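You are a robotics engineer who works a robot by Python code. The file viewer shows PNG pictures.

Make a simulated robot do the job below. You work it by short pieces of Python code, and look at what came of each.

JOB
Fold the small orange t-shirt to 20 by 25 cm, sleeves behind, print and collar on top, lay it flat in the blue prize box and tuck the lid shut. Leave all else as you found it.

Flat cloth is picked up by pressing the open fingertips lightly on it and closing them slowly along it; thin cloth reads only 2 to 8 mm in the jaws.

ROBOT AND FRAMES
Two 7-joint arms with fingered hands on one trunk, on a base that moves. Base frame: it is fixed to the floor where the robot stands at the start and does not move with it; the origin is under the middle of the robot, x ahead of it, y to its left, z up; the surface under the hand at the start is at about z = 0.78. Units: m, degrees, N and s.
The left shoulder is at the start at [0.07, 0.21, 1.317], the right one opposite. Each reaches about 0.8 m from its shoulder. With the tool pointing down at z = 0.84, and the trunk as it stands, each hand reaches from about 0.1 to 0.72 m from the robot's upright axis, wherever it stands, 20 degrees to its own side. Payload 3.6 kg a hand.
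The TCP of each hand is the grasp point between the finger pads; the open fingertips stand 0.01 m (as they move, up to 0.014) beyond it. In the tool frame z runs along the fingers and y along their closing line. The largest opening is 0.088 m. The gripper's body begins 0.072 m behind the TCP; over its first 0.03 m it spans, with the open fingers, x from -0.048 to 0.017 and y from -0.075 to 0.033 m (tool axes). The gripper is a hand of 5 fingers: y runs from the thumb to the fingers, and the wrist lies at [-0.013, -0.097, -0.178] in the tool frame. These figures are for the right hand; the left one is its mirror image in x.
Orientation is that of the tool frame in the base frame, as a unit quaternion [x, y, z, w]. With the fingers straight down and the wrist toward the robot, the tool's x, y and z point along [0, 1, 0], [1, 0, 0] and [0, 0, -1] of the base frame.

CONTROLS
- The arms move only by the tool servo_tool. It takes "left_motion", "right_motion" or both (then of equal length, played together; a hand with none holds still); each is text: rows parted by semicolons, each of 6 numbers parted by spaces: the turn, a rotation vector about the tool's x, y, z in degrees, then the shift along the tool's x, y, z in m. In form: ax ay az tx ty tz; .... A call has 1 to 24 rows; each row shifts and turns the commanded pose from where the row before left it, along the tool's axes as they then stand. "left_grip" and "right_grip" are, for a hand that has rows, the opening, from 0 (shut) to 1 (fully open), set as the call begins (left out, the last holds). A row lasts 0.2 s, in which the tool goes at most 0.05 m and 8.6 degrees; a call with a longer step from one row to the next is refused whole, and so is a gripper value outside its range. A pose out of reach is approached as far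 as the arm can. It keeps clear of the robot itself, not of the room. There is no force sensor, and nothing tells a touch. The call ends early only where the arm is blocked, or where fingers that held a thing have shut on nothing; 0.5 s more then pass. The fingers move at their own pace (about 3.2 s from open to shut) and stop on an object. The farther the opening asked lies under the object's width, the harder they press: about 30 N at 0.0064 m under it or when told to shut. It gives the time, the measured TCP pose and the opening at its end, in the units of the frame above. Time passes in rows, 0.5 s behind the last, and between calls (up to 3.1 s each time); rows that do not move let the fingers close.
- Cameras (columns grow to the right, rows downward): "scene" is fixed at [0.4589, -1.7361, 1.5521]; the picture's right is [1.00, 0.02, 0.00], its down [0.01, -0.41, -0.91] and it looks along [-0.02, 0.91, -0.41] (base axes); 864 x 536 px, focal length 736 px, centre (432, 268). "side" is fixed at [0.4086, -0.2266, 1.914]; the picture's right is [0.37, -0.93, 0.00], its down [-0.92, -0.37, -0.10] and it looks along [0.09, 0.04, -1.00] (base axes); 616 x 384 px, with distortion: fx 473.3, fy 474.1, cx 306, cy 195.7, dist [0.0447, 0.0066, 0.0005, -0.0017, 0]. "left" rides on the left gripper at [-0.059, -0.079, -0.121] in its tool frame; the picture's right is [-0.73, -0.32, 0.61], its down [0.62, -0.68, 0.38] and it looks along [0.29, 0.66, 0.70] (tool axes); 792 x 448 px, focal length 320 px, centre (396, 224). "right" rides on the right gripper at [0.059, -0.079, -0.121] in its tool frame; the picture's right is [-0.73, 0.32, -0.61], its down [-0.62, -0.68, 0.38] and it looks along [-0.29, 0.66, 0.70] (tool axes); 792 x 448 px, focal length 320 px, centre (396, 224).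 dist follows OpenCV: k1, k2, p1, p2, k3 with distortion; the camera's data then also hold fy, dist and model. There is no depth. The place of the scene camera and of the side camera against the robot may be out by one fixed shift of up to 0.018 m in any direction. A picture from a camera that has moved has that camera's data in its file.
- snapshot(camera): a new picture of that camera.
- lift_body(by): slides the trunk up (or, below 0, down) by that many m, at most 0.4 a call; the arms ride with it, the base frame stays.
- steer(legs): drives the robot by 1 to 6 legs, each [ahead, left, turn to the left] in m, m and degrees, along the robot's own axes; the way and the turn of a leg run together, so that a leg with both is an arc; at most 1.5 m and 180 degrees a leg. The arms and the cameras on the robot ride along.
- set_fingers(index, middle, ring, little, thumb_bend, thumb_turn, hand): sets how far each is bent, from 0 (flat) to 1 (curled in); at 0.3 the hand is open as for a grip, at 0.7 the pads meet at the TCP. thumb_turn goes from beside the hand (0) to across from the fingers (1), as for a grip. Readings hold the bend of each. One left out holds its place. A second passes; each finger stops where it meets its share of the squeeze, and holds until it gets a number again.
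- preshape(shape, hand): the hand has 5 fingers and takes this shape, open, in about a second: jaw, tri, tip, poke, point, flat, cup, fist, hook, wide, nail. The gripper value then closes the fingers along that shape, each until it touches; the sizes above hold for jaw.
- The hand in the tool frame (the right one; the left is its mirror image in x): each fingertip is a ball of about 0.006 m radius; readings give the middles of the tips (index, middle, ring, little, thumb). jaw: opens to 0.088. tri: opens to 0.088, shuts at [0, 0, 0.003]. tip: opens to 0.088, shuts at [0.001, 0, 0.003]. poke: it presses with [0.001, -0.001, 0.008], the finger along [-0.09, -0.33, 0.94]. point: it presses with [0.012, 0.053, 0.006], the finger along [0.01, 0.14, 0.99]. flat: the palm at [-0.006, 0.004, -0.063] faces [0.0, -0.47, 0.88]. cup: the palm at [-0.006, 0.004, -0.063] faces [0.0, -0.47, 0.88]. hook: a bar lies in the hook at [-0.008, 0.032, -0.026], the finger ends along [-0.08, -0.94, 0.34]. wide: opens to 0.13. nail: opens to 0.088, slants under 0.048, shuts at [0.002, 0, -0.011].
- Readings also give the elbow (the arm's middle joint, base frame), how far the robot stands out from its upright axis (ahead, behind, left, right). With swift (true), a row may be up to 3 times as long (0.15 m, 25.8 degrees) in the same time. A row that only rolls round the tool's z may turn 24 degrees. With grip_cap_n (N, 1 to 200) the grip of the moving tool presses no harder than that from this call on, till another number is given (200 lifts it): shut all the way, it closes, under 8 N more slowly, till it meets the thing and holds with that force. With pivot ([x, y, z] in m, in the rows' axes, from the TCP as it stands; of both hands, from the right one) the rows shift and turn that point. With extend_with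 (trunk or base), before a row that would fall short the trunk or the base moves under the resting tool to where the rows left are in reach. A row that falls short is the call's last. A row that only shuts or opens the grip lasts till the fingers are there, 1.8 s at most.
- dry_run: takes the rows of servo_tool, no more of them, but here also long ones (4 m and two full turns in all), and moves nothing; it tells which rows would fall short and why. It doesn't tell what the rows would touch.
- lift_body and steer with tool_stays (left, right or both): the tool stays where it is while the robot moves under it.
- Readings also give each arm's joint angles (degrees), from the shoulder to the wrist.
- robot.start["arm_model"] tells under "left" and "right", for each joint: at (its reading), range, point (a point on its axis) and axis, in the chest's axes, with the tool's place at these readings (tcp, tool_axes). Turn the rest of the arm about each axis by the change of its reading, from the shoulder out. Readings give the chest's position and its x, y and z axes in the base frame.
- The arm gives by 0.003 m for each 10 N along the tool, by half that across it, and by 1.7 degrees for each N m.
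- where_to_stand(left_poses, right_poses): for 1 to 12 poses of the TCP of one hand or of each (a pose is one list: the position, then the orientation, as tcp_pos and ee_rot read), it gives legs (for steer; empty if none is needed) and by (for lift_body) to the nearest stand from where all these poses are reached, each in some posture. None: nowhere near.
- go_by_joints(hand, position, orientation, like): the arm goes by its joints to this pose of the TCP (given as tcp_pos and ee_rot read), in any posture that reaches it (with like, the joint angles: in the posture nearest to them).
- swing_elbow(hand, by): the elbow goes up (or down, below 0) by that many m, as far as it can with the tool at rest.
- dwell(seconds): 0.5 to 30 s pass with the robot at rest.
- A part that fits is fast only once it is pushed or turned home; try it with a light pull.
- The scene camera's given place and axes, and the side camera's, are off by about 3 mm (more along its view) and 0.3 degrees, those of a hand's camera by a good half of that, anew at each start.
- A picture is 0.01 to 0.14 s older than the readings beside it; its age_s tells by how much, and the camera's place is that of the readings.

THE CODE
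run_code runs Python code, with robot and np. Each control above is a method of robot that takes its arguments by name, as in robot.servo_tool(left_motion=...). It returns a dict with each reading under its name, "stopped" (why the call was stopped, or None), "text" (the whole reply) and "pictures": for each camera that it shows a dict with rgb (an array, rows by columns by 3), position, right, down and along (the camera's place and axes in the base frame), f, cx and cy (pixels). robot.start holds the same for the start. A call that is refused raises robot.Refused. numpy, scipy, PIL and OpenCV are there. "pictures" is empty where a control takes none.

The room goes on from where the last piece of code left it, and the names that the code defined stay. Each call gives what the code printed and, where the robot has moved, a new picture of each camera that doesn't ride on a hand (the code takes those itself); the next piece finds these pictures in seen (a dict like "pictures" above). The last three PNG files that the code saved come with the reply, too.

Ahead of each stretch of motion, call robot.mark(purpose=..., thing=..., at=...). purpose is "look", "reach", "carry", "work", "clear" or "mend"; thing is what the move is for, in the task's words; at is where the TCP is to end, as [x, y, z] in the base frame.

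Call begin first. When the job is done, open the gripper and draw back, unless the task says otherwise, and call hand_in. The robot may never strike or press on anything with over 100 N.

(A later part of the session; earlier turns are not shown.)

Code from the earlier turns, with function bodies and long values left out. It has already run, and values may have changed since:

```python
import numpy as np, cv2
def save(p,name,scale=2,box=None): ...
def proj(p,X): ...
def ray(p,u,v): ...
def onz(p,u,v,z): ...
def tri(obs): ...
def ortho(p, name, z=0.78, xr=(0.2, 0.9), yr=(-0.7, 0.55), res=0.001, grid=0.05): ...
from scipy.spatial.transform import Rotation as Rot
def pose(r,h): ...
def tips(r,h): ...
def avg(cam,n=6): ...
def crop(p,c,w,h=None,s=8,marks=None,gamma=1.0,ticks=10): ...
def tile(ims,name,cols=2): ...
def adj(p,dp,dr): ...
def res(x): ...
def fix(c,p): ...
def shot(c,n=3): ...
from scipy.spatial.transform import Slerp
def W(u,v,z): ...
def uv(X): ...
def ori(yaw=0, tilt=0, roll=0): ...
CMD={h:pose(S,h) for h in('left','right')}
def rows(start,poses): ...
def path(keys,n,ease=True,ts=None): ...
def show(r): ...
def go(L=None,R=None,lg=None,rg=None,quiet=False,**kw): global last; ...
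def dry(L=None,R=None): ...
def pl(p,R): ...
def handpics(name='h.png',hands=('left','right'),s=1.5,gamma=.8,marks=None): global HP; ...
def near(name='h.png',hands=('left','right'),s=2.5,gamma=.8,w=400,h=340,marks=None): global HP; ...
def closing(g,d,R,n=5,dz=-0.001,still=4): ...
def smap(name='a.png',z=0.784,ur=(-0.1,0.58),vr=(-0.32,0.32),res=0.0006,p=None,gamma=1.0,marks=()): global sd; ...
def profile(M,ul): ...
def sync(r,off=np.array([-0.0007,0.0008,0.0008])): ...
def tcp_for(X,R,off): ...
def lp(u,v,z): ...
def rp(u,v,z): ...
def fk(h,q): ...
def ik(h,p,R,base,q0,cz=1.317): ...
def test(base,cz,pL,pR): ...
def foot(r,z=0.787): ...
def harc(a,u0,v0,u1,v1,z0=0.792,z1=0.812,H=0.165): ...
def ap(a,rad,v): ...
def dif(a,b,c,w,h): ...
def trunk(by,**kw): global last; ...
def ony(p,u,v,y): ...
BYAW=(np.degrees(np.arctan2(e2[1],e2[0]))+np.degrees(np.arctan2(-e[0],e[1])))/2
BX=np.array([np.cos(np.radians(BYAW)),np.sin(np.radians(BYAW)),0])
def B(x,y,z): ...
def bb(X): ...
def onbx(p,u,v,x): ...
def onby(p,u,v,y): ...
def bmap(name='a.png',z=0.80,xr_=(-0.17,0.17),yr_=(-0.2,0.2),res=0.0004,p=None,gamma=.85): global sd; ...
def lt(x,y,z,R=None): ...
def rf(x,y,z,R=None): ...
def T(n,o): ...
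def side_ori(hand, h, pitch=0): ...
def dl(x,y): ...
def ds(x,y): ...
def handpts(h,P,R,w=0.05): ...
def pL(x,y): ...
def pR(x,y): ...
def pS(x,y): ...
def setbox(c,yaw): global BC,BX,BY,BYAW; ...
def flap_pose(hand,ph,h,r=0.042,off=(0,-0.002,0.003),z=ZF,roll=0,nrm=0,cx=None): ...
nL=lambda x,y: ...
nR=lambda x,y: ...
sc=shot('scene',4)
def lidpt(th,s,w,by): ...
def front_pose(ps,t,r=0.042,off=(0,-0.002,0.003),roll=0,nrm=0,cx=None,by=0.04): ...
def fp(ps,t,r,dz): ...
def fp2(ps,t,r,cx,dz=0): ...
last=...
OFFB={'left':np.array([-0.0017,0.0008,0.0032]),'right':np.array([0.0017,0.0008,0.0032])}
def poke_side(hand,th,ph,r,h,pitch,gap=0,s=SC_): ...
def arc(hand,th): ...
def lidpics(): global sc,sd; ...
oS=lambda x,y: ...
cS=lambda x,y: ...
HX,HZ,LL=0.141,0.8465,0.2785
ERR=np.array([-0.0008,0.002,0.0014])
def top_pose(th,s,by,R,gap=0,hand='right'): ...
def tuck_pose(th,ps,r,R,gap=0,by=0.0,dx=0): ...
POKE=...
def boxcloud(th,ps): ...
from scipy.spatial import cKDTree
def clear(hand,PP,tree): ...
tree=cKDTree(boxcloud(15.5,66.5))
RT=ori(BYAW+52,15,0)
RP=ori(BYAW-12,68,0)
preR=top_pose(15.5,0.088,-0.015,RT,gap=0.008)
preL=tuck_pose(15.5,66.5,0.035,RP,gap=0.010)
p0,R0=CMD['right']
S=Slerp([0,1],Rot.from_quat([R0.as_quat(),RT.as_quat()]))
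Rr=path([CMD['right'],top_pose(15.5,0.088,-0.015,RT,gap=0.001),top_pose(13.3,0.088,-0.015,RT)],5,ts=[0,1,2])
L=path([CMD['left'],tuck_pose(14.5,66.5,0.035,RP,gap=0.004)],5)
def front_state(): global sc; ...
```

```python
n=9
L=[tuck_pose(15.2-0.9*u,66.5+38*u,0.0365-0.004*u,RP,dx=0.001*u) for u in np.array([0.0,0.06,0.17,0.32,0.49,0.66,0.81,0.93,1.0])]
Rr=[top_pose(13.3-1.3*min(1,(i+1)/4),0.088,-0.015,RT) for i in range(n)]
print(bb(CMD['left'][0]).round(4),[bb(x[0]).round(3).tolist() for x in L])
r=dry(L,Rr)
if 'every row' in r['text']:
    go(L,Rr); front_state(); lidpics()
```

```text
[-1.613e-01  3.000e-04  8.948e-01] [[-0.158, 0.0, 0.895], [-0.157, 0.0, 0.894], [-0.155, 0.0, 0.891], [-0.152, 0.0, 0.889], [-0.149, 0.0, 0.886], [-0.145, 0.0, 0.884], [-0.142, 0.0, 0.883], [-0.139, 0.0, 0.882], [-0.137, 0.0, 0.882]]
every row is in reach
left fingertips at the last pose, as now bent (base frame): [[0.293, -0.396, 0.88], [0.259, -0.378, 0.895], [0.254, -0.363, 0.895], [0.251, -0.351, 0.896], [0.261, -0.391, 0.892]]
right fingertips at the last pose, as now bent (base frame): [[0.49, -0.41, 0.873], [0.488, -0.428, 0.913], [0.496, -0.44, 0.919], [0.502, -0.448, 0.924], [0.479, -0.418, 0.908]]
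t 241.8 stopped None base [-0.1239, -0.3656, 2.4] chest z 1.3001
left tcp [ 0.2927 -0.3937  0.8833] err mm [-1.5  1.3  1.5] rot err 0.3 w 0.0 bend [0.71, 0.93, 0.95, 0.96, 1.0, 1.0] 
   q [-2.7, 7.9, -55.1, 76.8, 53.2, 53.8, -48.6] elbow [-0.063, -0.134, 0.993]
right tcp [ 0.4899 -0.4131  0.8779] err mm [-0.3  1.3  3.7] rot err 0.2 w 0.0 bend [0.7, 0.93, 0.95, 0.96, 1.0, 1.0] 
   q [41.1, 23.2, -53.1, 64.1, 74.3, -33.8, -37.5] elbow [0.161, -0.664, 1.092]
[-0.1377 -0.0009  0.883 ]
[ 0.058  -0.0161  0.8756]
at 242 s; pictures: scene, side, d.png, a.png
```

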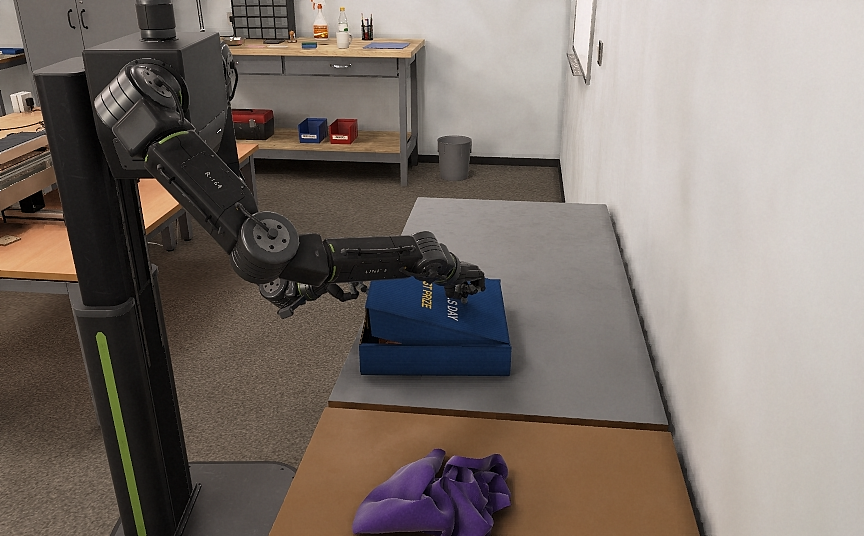

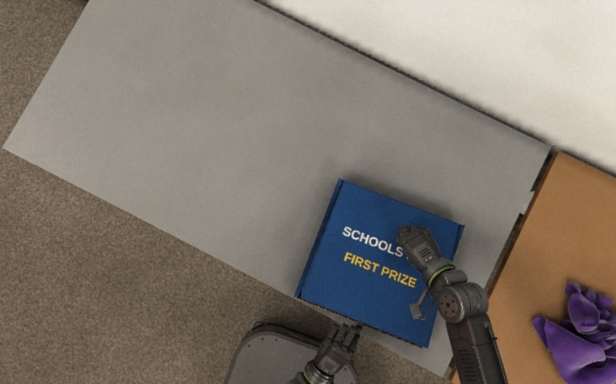

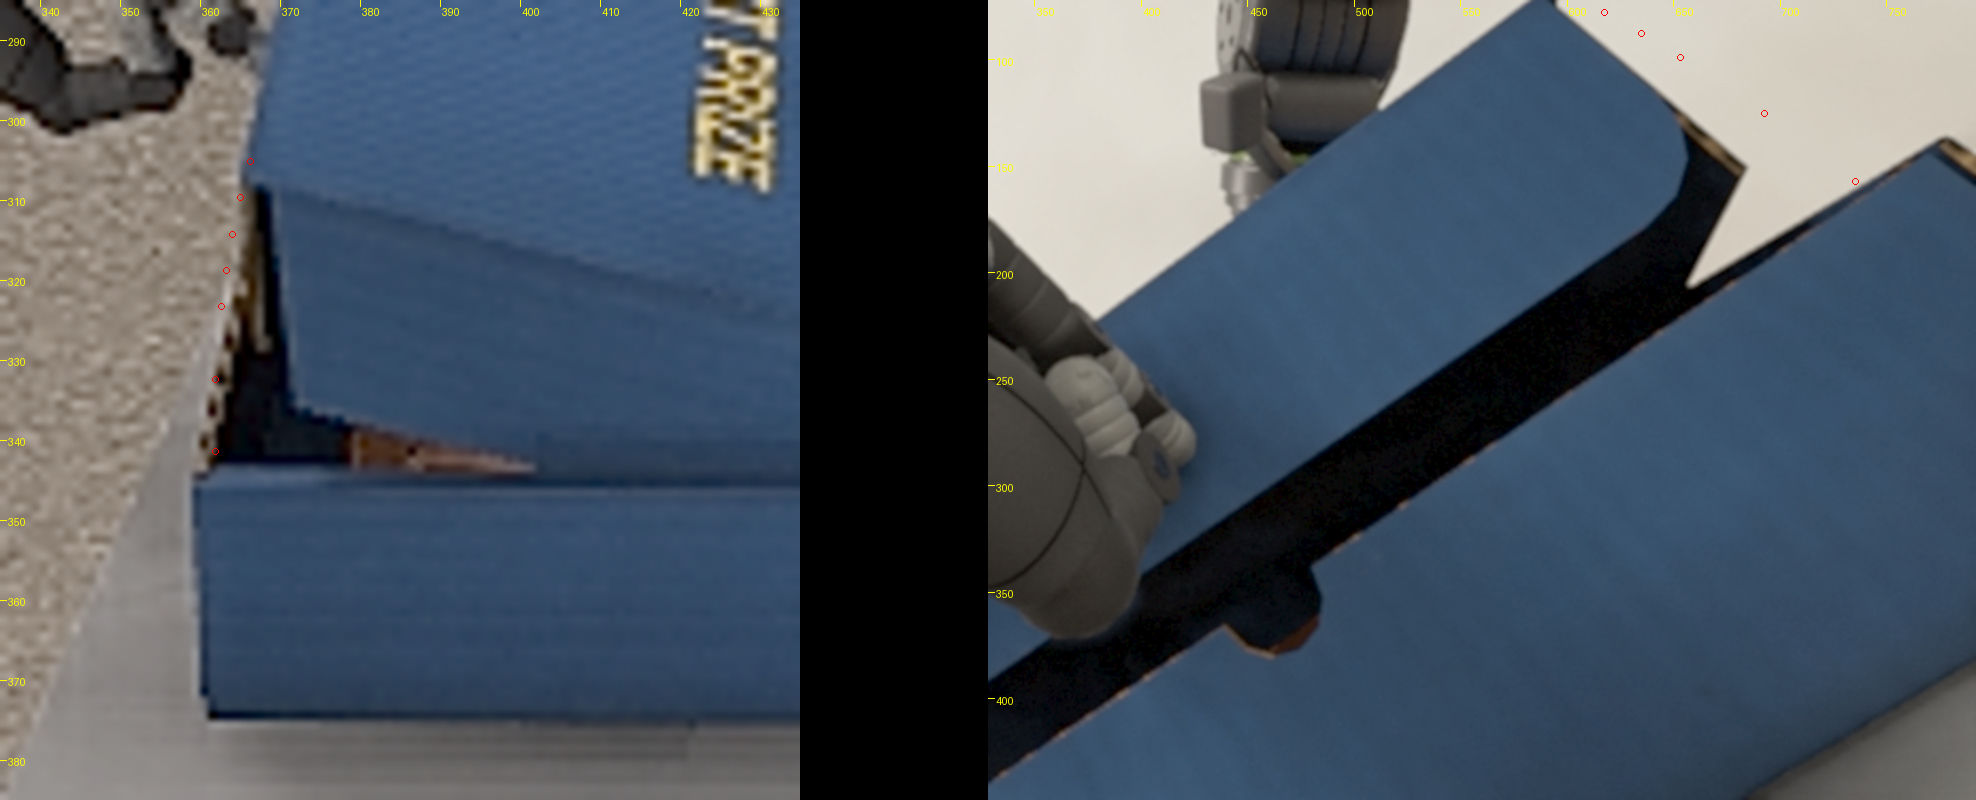

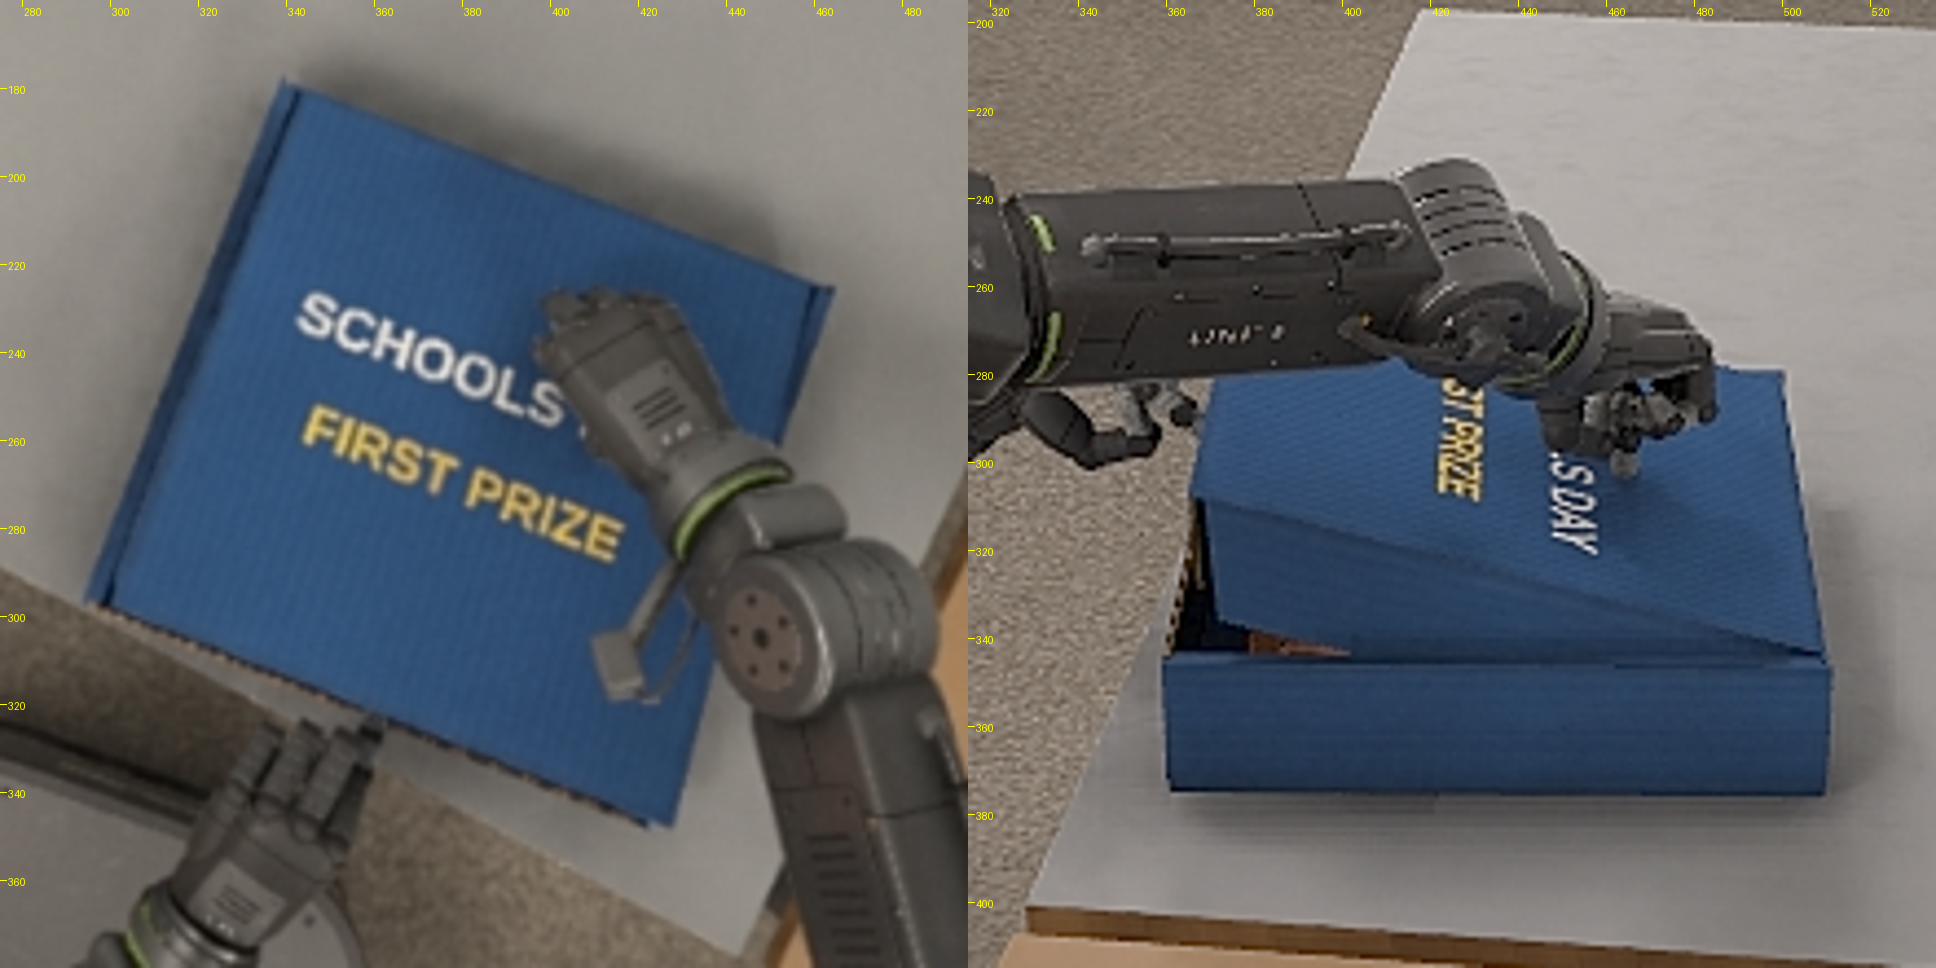

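```python
us=np.array([0.08,0.22,0.4,0.58,0.75,0.9,1.0])
L=[tuck_pose(14.3-6.3*u,104.5-2.5*u,0.0325,RP,dx=0.001) for u in us]
Rr=[top_pose(12.0-6.5*u,0.088,-0.015,RT) for u in us]
print([bb(x[0]).round(3).tolist() for x in L])
r=dry(L,Rr)
if 'every row' in r['text']:
    go(L,Rr); front_state(); lidpics()
```

```text
[[-0.138, 0.0, 0.879], [-0.138, 0.0, 0.875], [-0.139, 0.0, 0.87], [-0.14, 0.0, 0.864], [-0.14, 0.0, 0.859], [-0.141, 0.0, 0.854], [-0.141, 0.0, 0.851]]
every row is in reach
left fingertips at the last pose, as now bent (base frame): [[0.293, -0.396, 0.852], [0.256, -0.378, 0.864], [0.25, -0.363, 0.864], [0.247, -0.351, 0.865], [0.257, -0.391, 0.862]]
right fingertips at the last pose, as now bent (base frame): [[0.487, -0.411, 0.864], [0.486, -0.428, 0.903], [0.493, -0.44, 0.909], [0.5, -0.448, 0.915], [0.477, -0.419, 0.899]]
t 243.8 stopped None base [-0.1239, -0.3655, 2.4] chest z 1.3001
left tcp [ 0.2895 -0.3936  0.8527] err mm [-1.   1.4  1.3] rot err 0.3 w 0.0 bend [0.71, 0.93, 0.95, 0.96, 1.0, 1.0] 
   q [-0.7, 5.7, -56.6, 67.0, 50.8, 58.8, -42.9] elbow [-0.052, -0.145, 0.992]
right tcp [ 0.4877 -0.4129  0.8688] err mm [-0.2  1.5  4.4] rot err 0.2 w 0.0 bend [0.71, 0.93, 0.95, 0.96, 1.0, 1.0] 
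   q [40.4, 22.6, -52.9, 62.9, 75.2, -33.0, -39.4] elbow [0.159, -0.661, 1.089]
[-0.1398 -0.0014  0.8513]
[ 0.0558 -0.0159  0.8665]
at 244 s; pictures: scene, side, d.png, a.png
```

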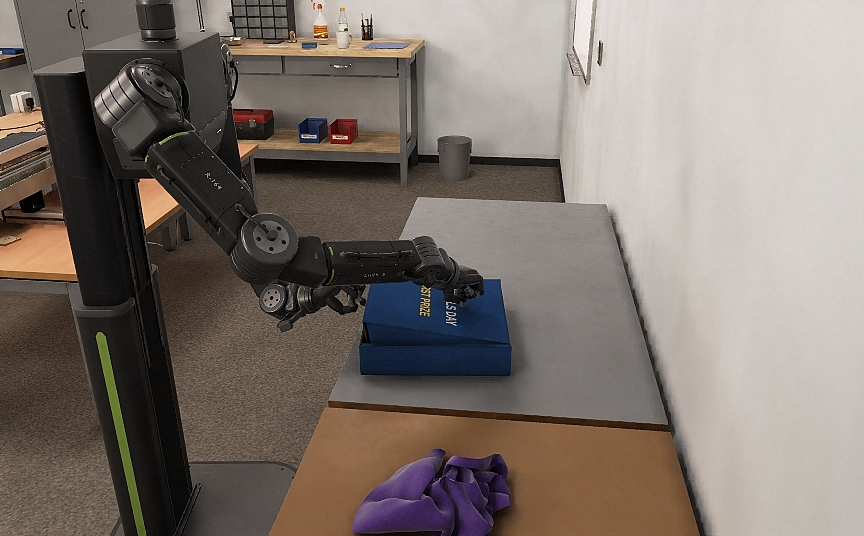

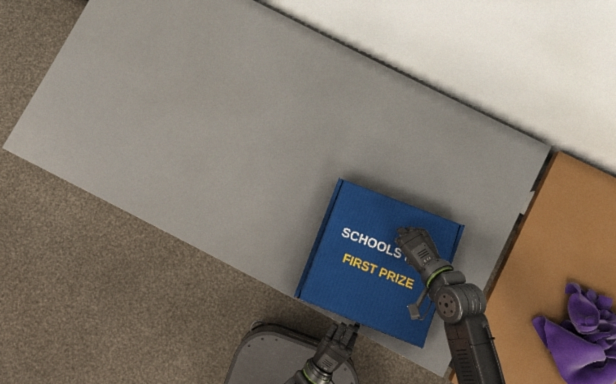

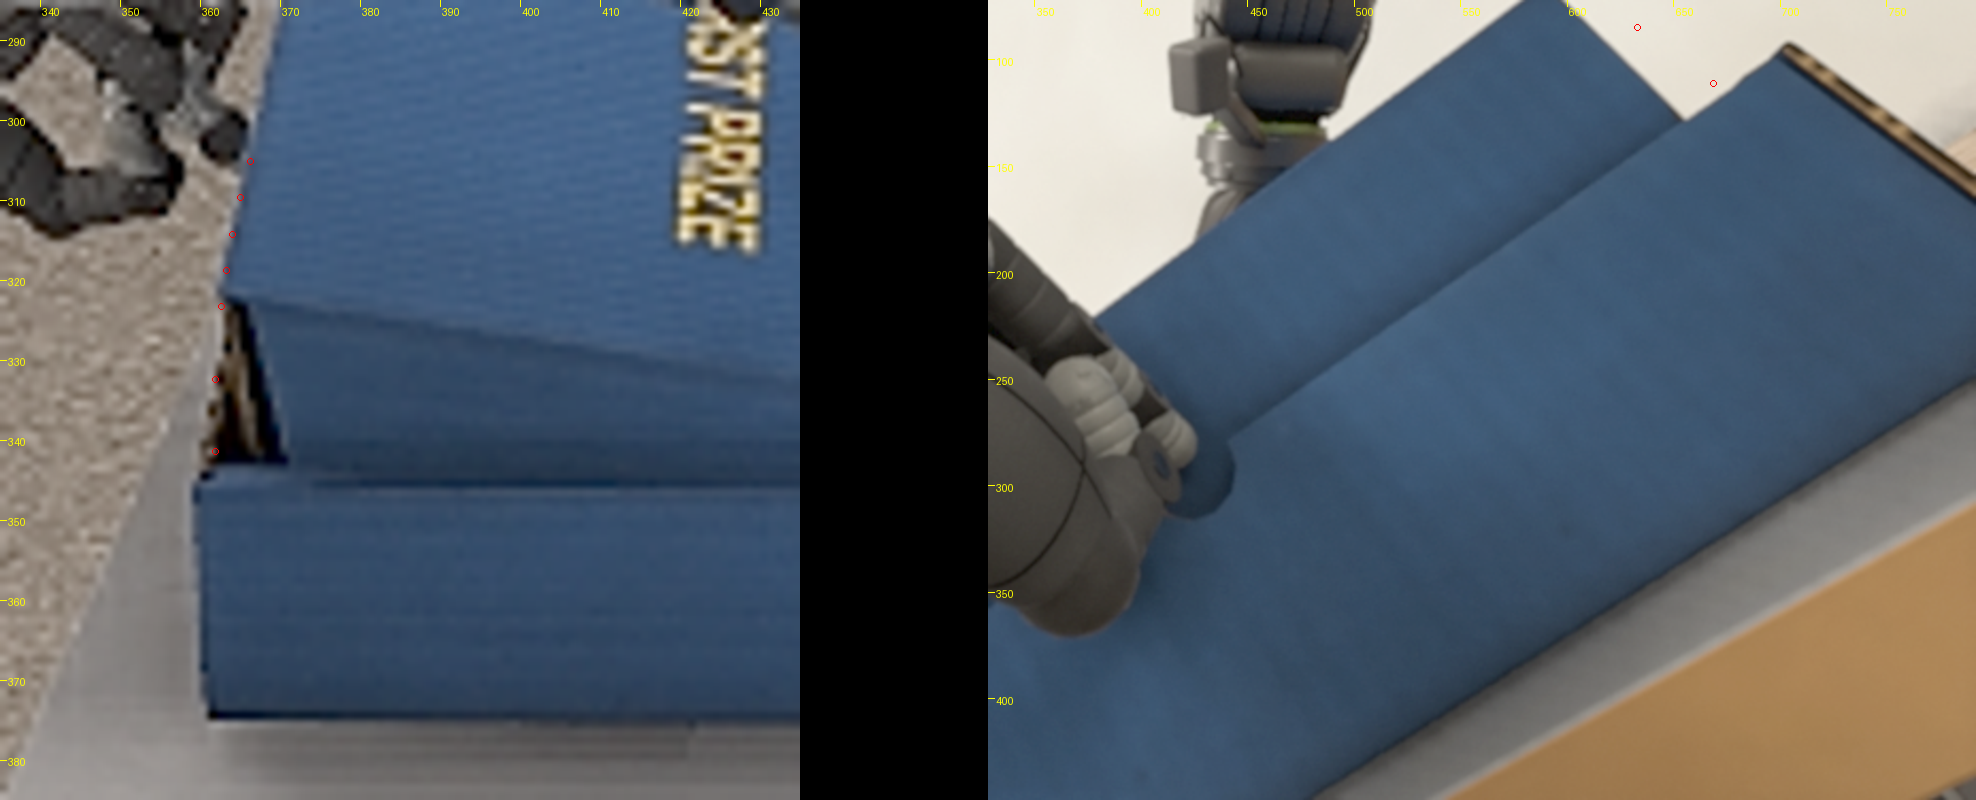

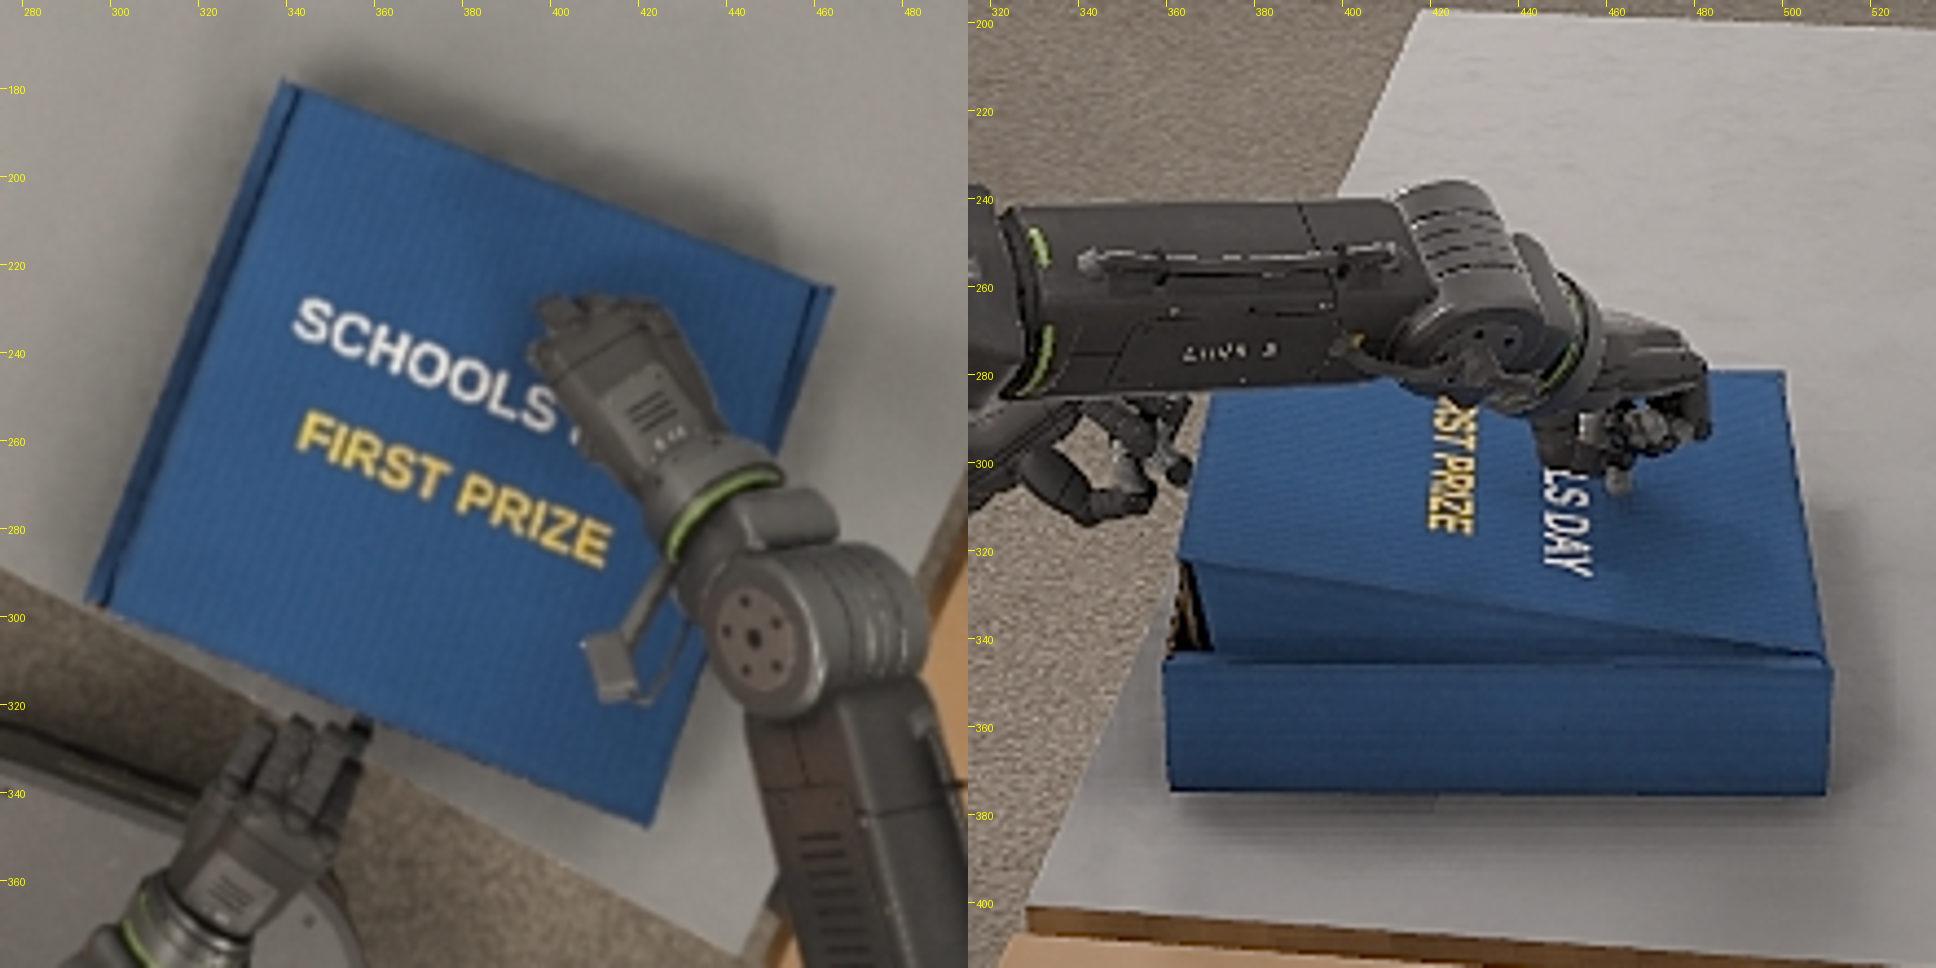

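```python
RD2=ori(BYAW-12,36,0)
p0,R0=CMD['left']; S=Slerp([0,1],Rot.from_quat([R0.as_quat(),RD2.as_quat()]))
def tp(th,gap=0): return top_pose(th,0.262,0.0,RD2,gap=gap,hand='left')
L=path([(p0,R0),(B(-0.159,0,0.858),S(0.1)),(B(-0.16,0,0.895),S(0.5)),(B(-0.135,0,0.912),S(0.85)),tp(8.8,0.005)],11,ts=[0,1,2.3,3.3,4.2])
L+=[tp(t) for t in (8.5,7.2,5.6,4.0,2.5,1.2,0.3,-0.3)]
pr=CMD['right']
Rr=[pr]*11+path([pr,(pr[0]+[0,-0.004,0.03],RT)],8)
tree=cKDTree(boxcloud(8.8,97)); print(clear('left',L[:11],tree))
print([bb(x[0]).round(3).tolist() for x in L])
r=dry(L,Rr)
if 'every row' in r['text']:
    robot.mark(purpose='work',thing='box lid (press it home)',at=L[-1][0].tolist())
    go(L,Rr); front_state(); lidpics()
```

```text
[(1, 8, 2), (7, 14, 2), (13, 18, 2), (16, 18, 2), (16, 26, 2), (18, 35, 2), (15, 39, 7), (15, 31, 7), (15, 25, 7), (11, 18, 7), (6, 11, 7)]
[[-0.147, 0.0, 0.852], [-0.154, 0.0, 0.854], [-0.159, 0.0, 0.857], [-0.159, -0.0, 0.866], [-0.16, -0.0, 0.882], [-0.16, -0.0, 0.896], [-0.15, -0.0, 0.907], [-0.136, -0.0, 0.912], [-0.128, 0.0, 0.91], [-0.121, 0.0, 0.905], [-0.117, 0.0, 0.9], [-0.118, 0.0, 0.893], [-0.119, 0.0, 0.887], [-0.12, 0.0, 0.88], [-0.121, 0.0, 0.873], [-0.122, 0.0, 0.866], [-0.122, 0.0, 0.86], [-0.122, 0.0, 0.856], [-0.122, 0.0, 0.853]]
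every row is in reach
left fingertips at the last pose, as now bent (base frame): [[0.31, -0.396, 0.852], [0.286, -0.38, 0.884], [0.282, -0.366, 0.889], [0.28, -0.354, 0.892], [0.286, -0.394, 0.88]]
right fingertips at the last pose, as now bent (base frame): [[0.487, -0.414, 0.894], [0.486, -0.432, 0.933], [0.493, -0.444, 0.939], [0.5, -0.452, 0.945], [0.477, -0.422, 0.929]]
t 248.2 stopped None base [-0.1239, -0.3656, 2.4] chest z 1.2995
left tcp [ 0.3092 -0.3935  0.8554] err mm [0.  1.6 2.1] rot err 0.3 w 0.0 bend [0.71, 0.93, 0.95, 0.96, 1.0, 1.0] 
   q [-4.3, 7.4, -48.4, 94.4, 114.7, 36.2, -106.7] elbow [-0.069, -0.135, 0.992]
right tcp [ 0.4879 -0.417   0.8959] err mm [0.  1.4 1.5] rot err 0.3 w 0.0 bend [0.71, 0.93, 0.95, 0.96, 1.0, 1.0] 
   q [41.4, 25.6, -53.0, 69.2, 71.6, -35.8, -32.5] elbow [0.16, -0.676, 1.096]
[-0.1221 -0.0013  0.8544]
[ 0.0559 -0.02    0.8936]
at 248 s; pictures: scene, side, d.png, a.png
```

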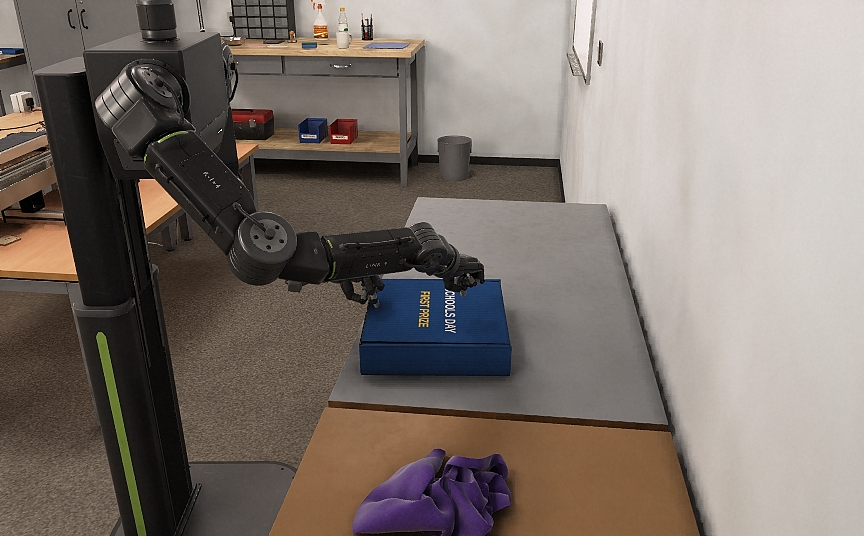

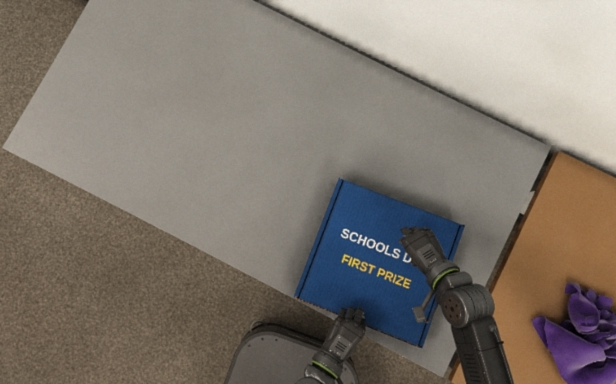

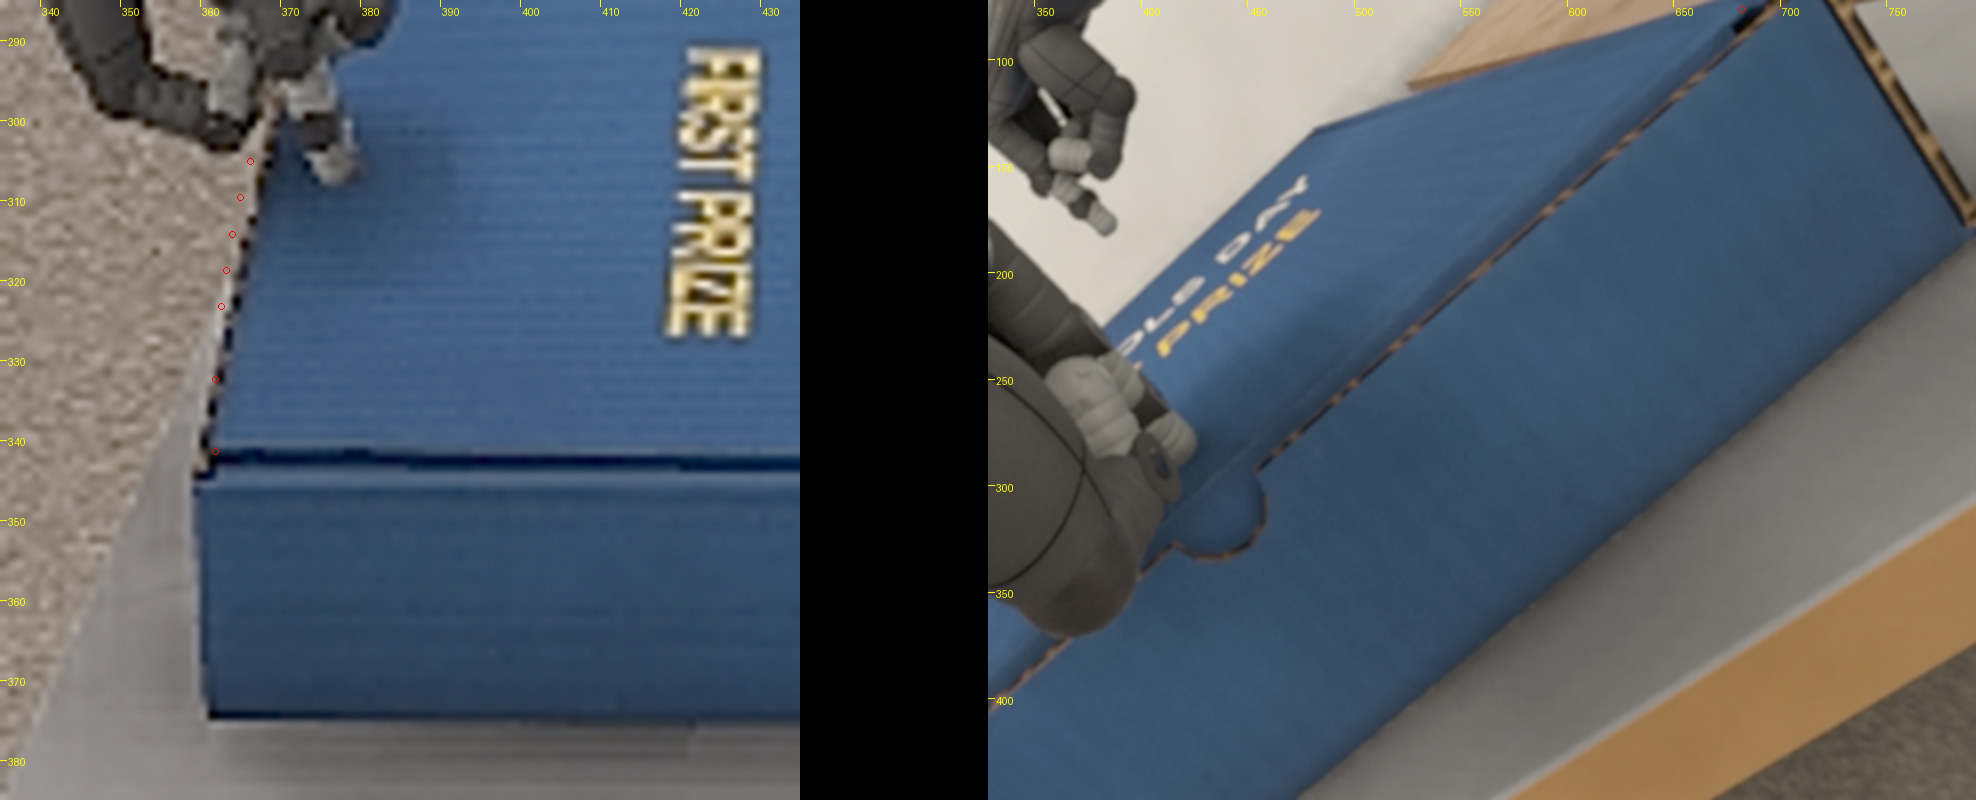

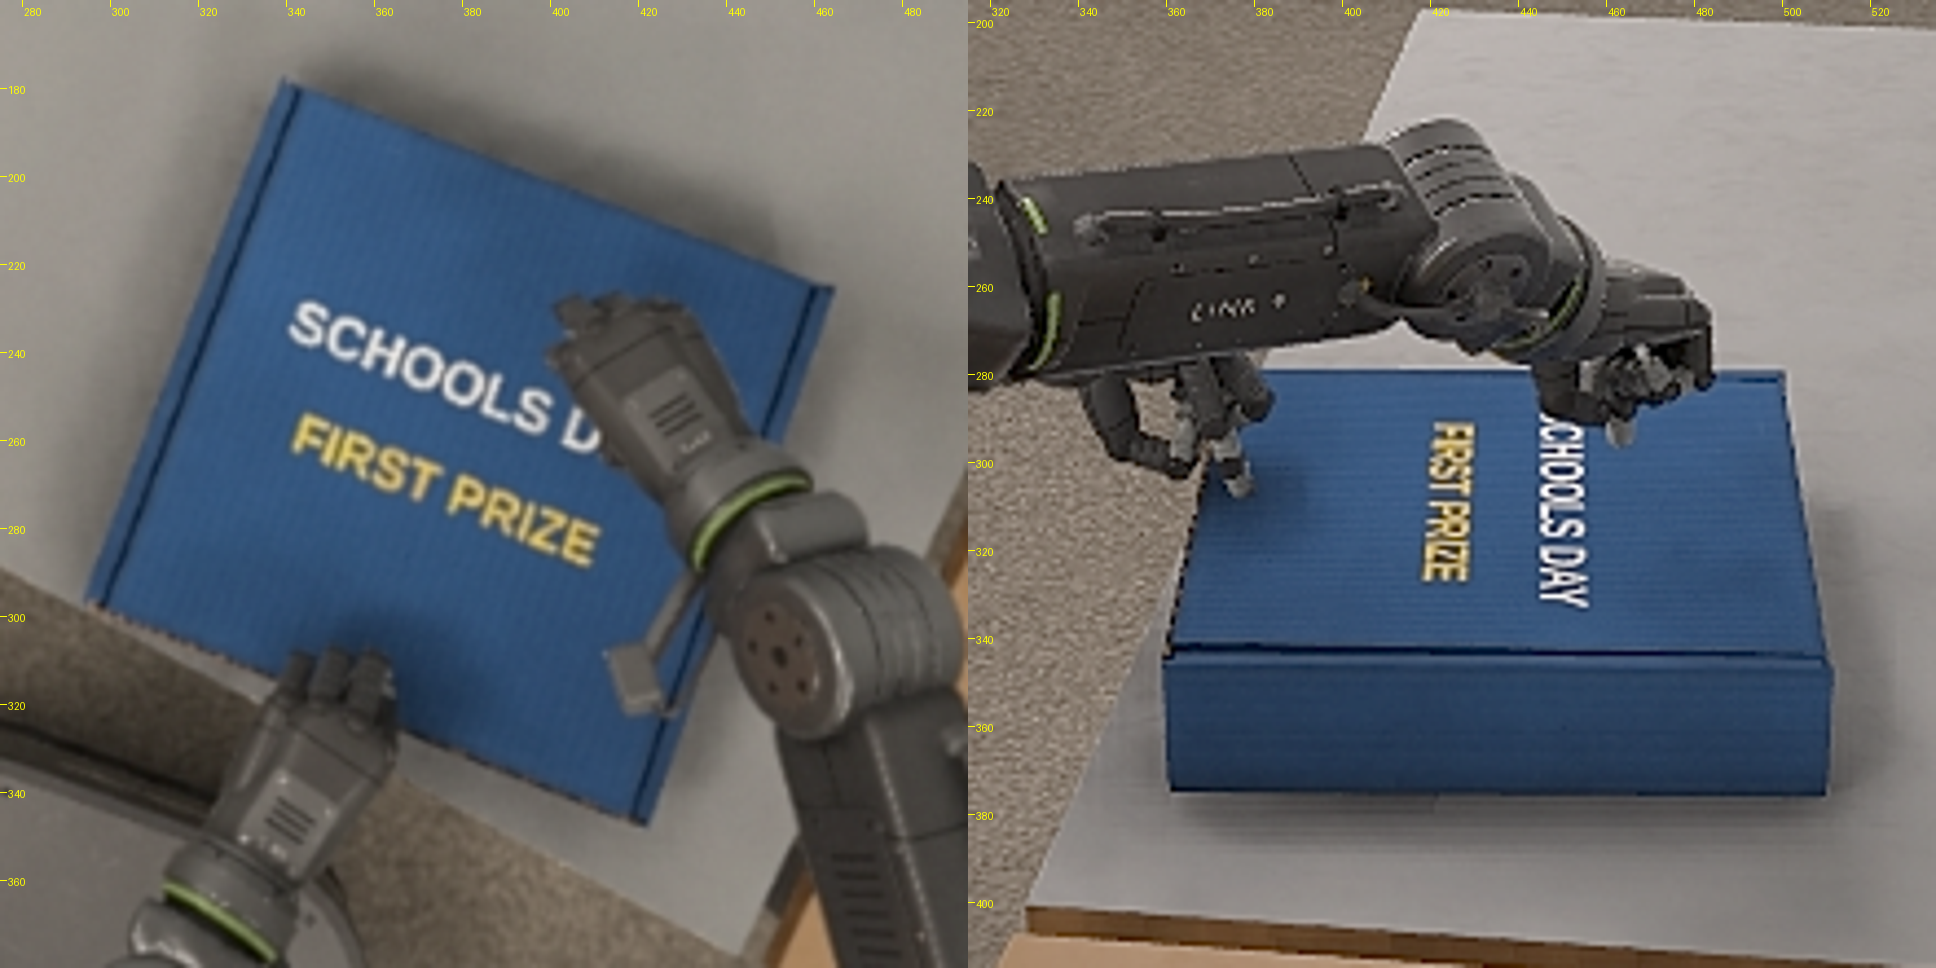

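```python
L=[tp(-0.6),tp(-0.9),tp(-0.9)]
go(L); print(bb(tips(last,'left')[0]).round(4))
hp0=shot('left'); sc0=shot('scene',5)
p0=CMD['left'][0]
L=path([CMD['left'],(p0+[-0.002,0,0.012],RD2),(p0+[-0.02,0.004,0.045],RD2)],6,ts=[0,1,2])
robot.mark(purpose='clear',thing='box lid',at=L[-1][0].tolist())
go(L)
hp1=shot('left'); sc1=shot('scene',5)
mk=[B(-0.1405,y,0.846) for y in (-0.1,-0.05,0.05)]
tile([crop(sc0,(400,345),100,60,s=9.9,gamma=.6,ticks=10),crop(sc1,(400,345),100,60,s=9.9,gamma=.6,ticks=10),crop(hp0,(560,200),464,278,s=2.13,gamma=.6,ticks=50,marks=proj(hp0,mk)),crop(hp1,(560,260),464,278,s=2.13,gamma=.6,ticks=50,marks=proj(hp1,mk))],'d.png')
```

```text
t 249.5 stopped None base [-0.1239, -0.3656, 2.4] chest z 1.2995
left tcp [ 0.3088 -0.3937  0.8524] err mm [-0.3  1.4  1.8] rot err 0.2 w 0.0 bend [0.71, 0.93, 0.95, 0.96, 1.0, 1.0] 
   q [-4.3, 7.3, -48.4, 93.7, 114.0, 35.9, -105.9] elbow [-0.069, -0.135, 0.992]
right tcp [ 0.4877 -0.4171  0.8958] err mm [-0.2  1.3  1.4] rot err 0.3 w 0.0 bend [0.71, 0.93, 0.95, 0.96, 1.0, 1.0] 
   q [41.4, 25.6, -53.0, 69.1, 71.7, -35.8, -32.5] elbow [0.16, -0.676, 1.096]
[-1.235e-01 -3.000e-04  8.494e-01]
t 251.2 stopped None base [-0.1239, -0.3656, 2.4] chest z 1.2995
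left tcp [ 0.2886 -0.3899  0.8967] err mm [-0.5  1.2  1.1] rot err 0.2 w 0.0 bend [0.71, 0.93, 0.95, 0.96, 1.0, 1.0] 
   q [-6.9, 10.3, -50.1, 106.1, 121.9, 41.7, -116.3] elbow [-0.084, -0.12, 0.994]
right tcp [ 0.4878 -0.4166  0.8959] err mm [-0.1  1.8  1.5] rot err 0.3 w 0.0 bend [0.71, 0.93, 0.95, 0.96, 1.0, 1.0] 
   q [41.4, 25.6, -53.0, 69.2, 71.6, -35.8, -32.4] elbow [0.16, -0.676, 1.096]
at 251 s; pictures: scene, side, d.png
```

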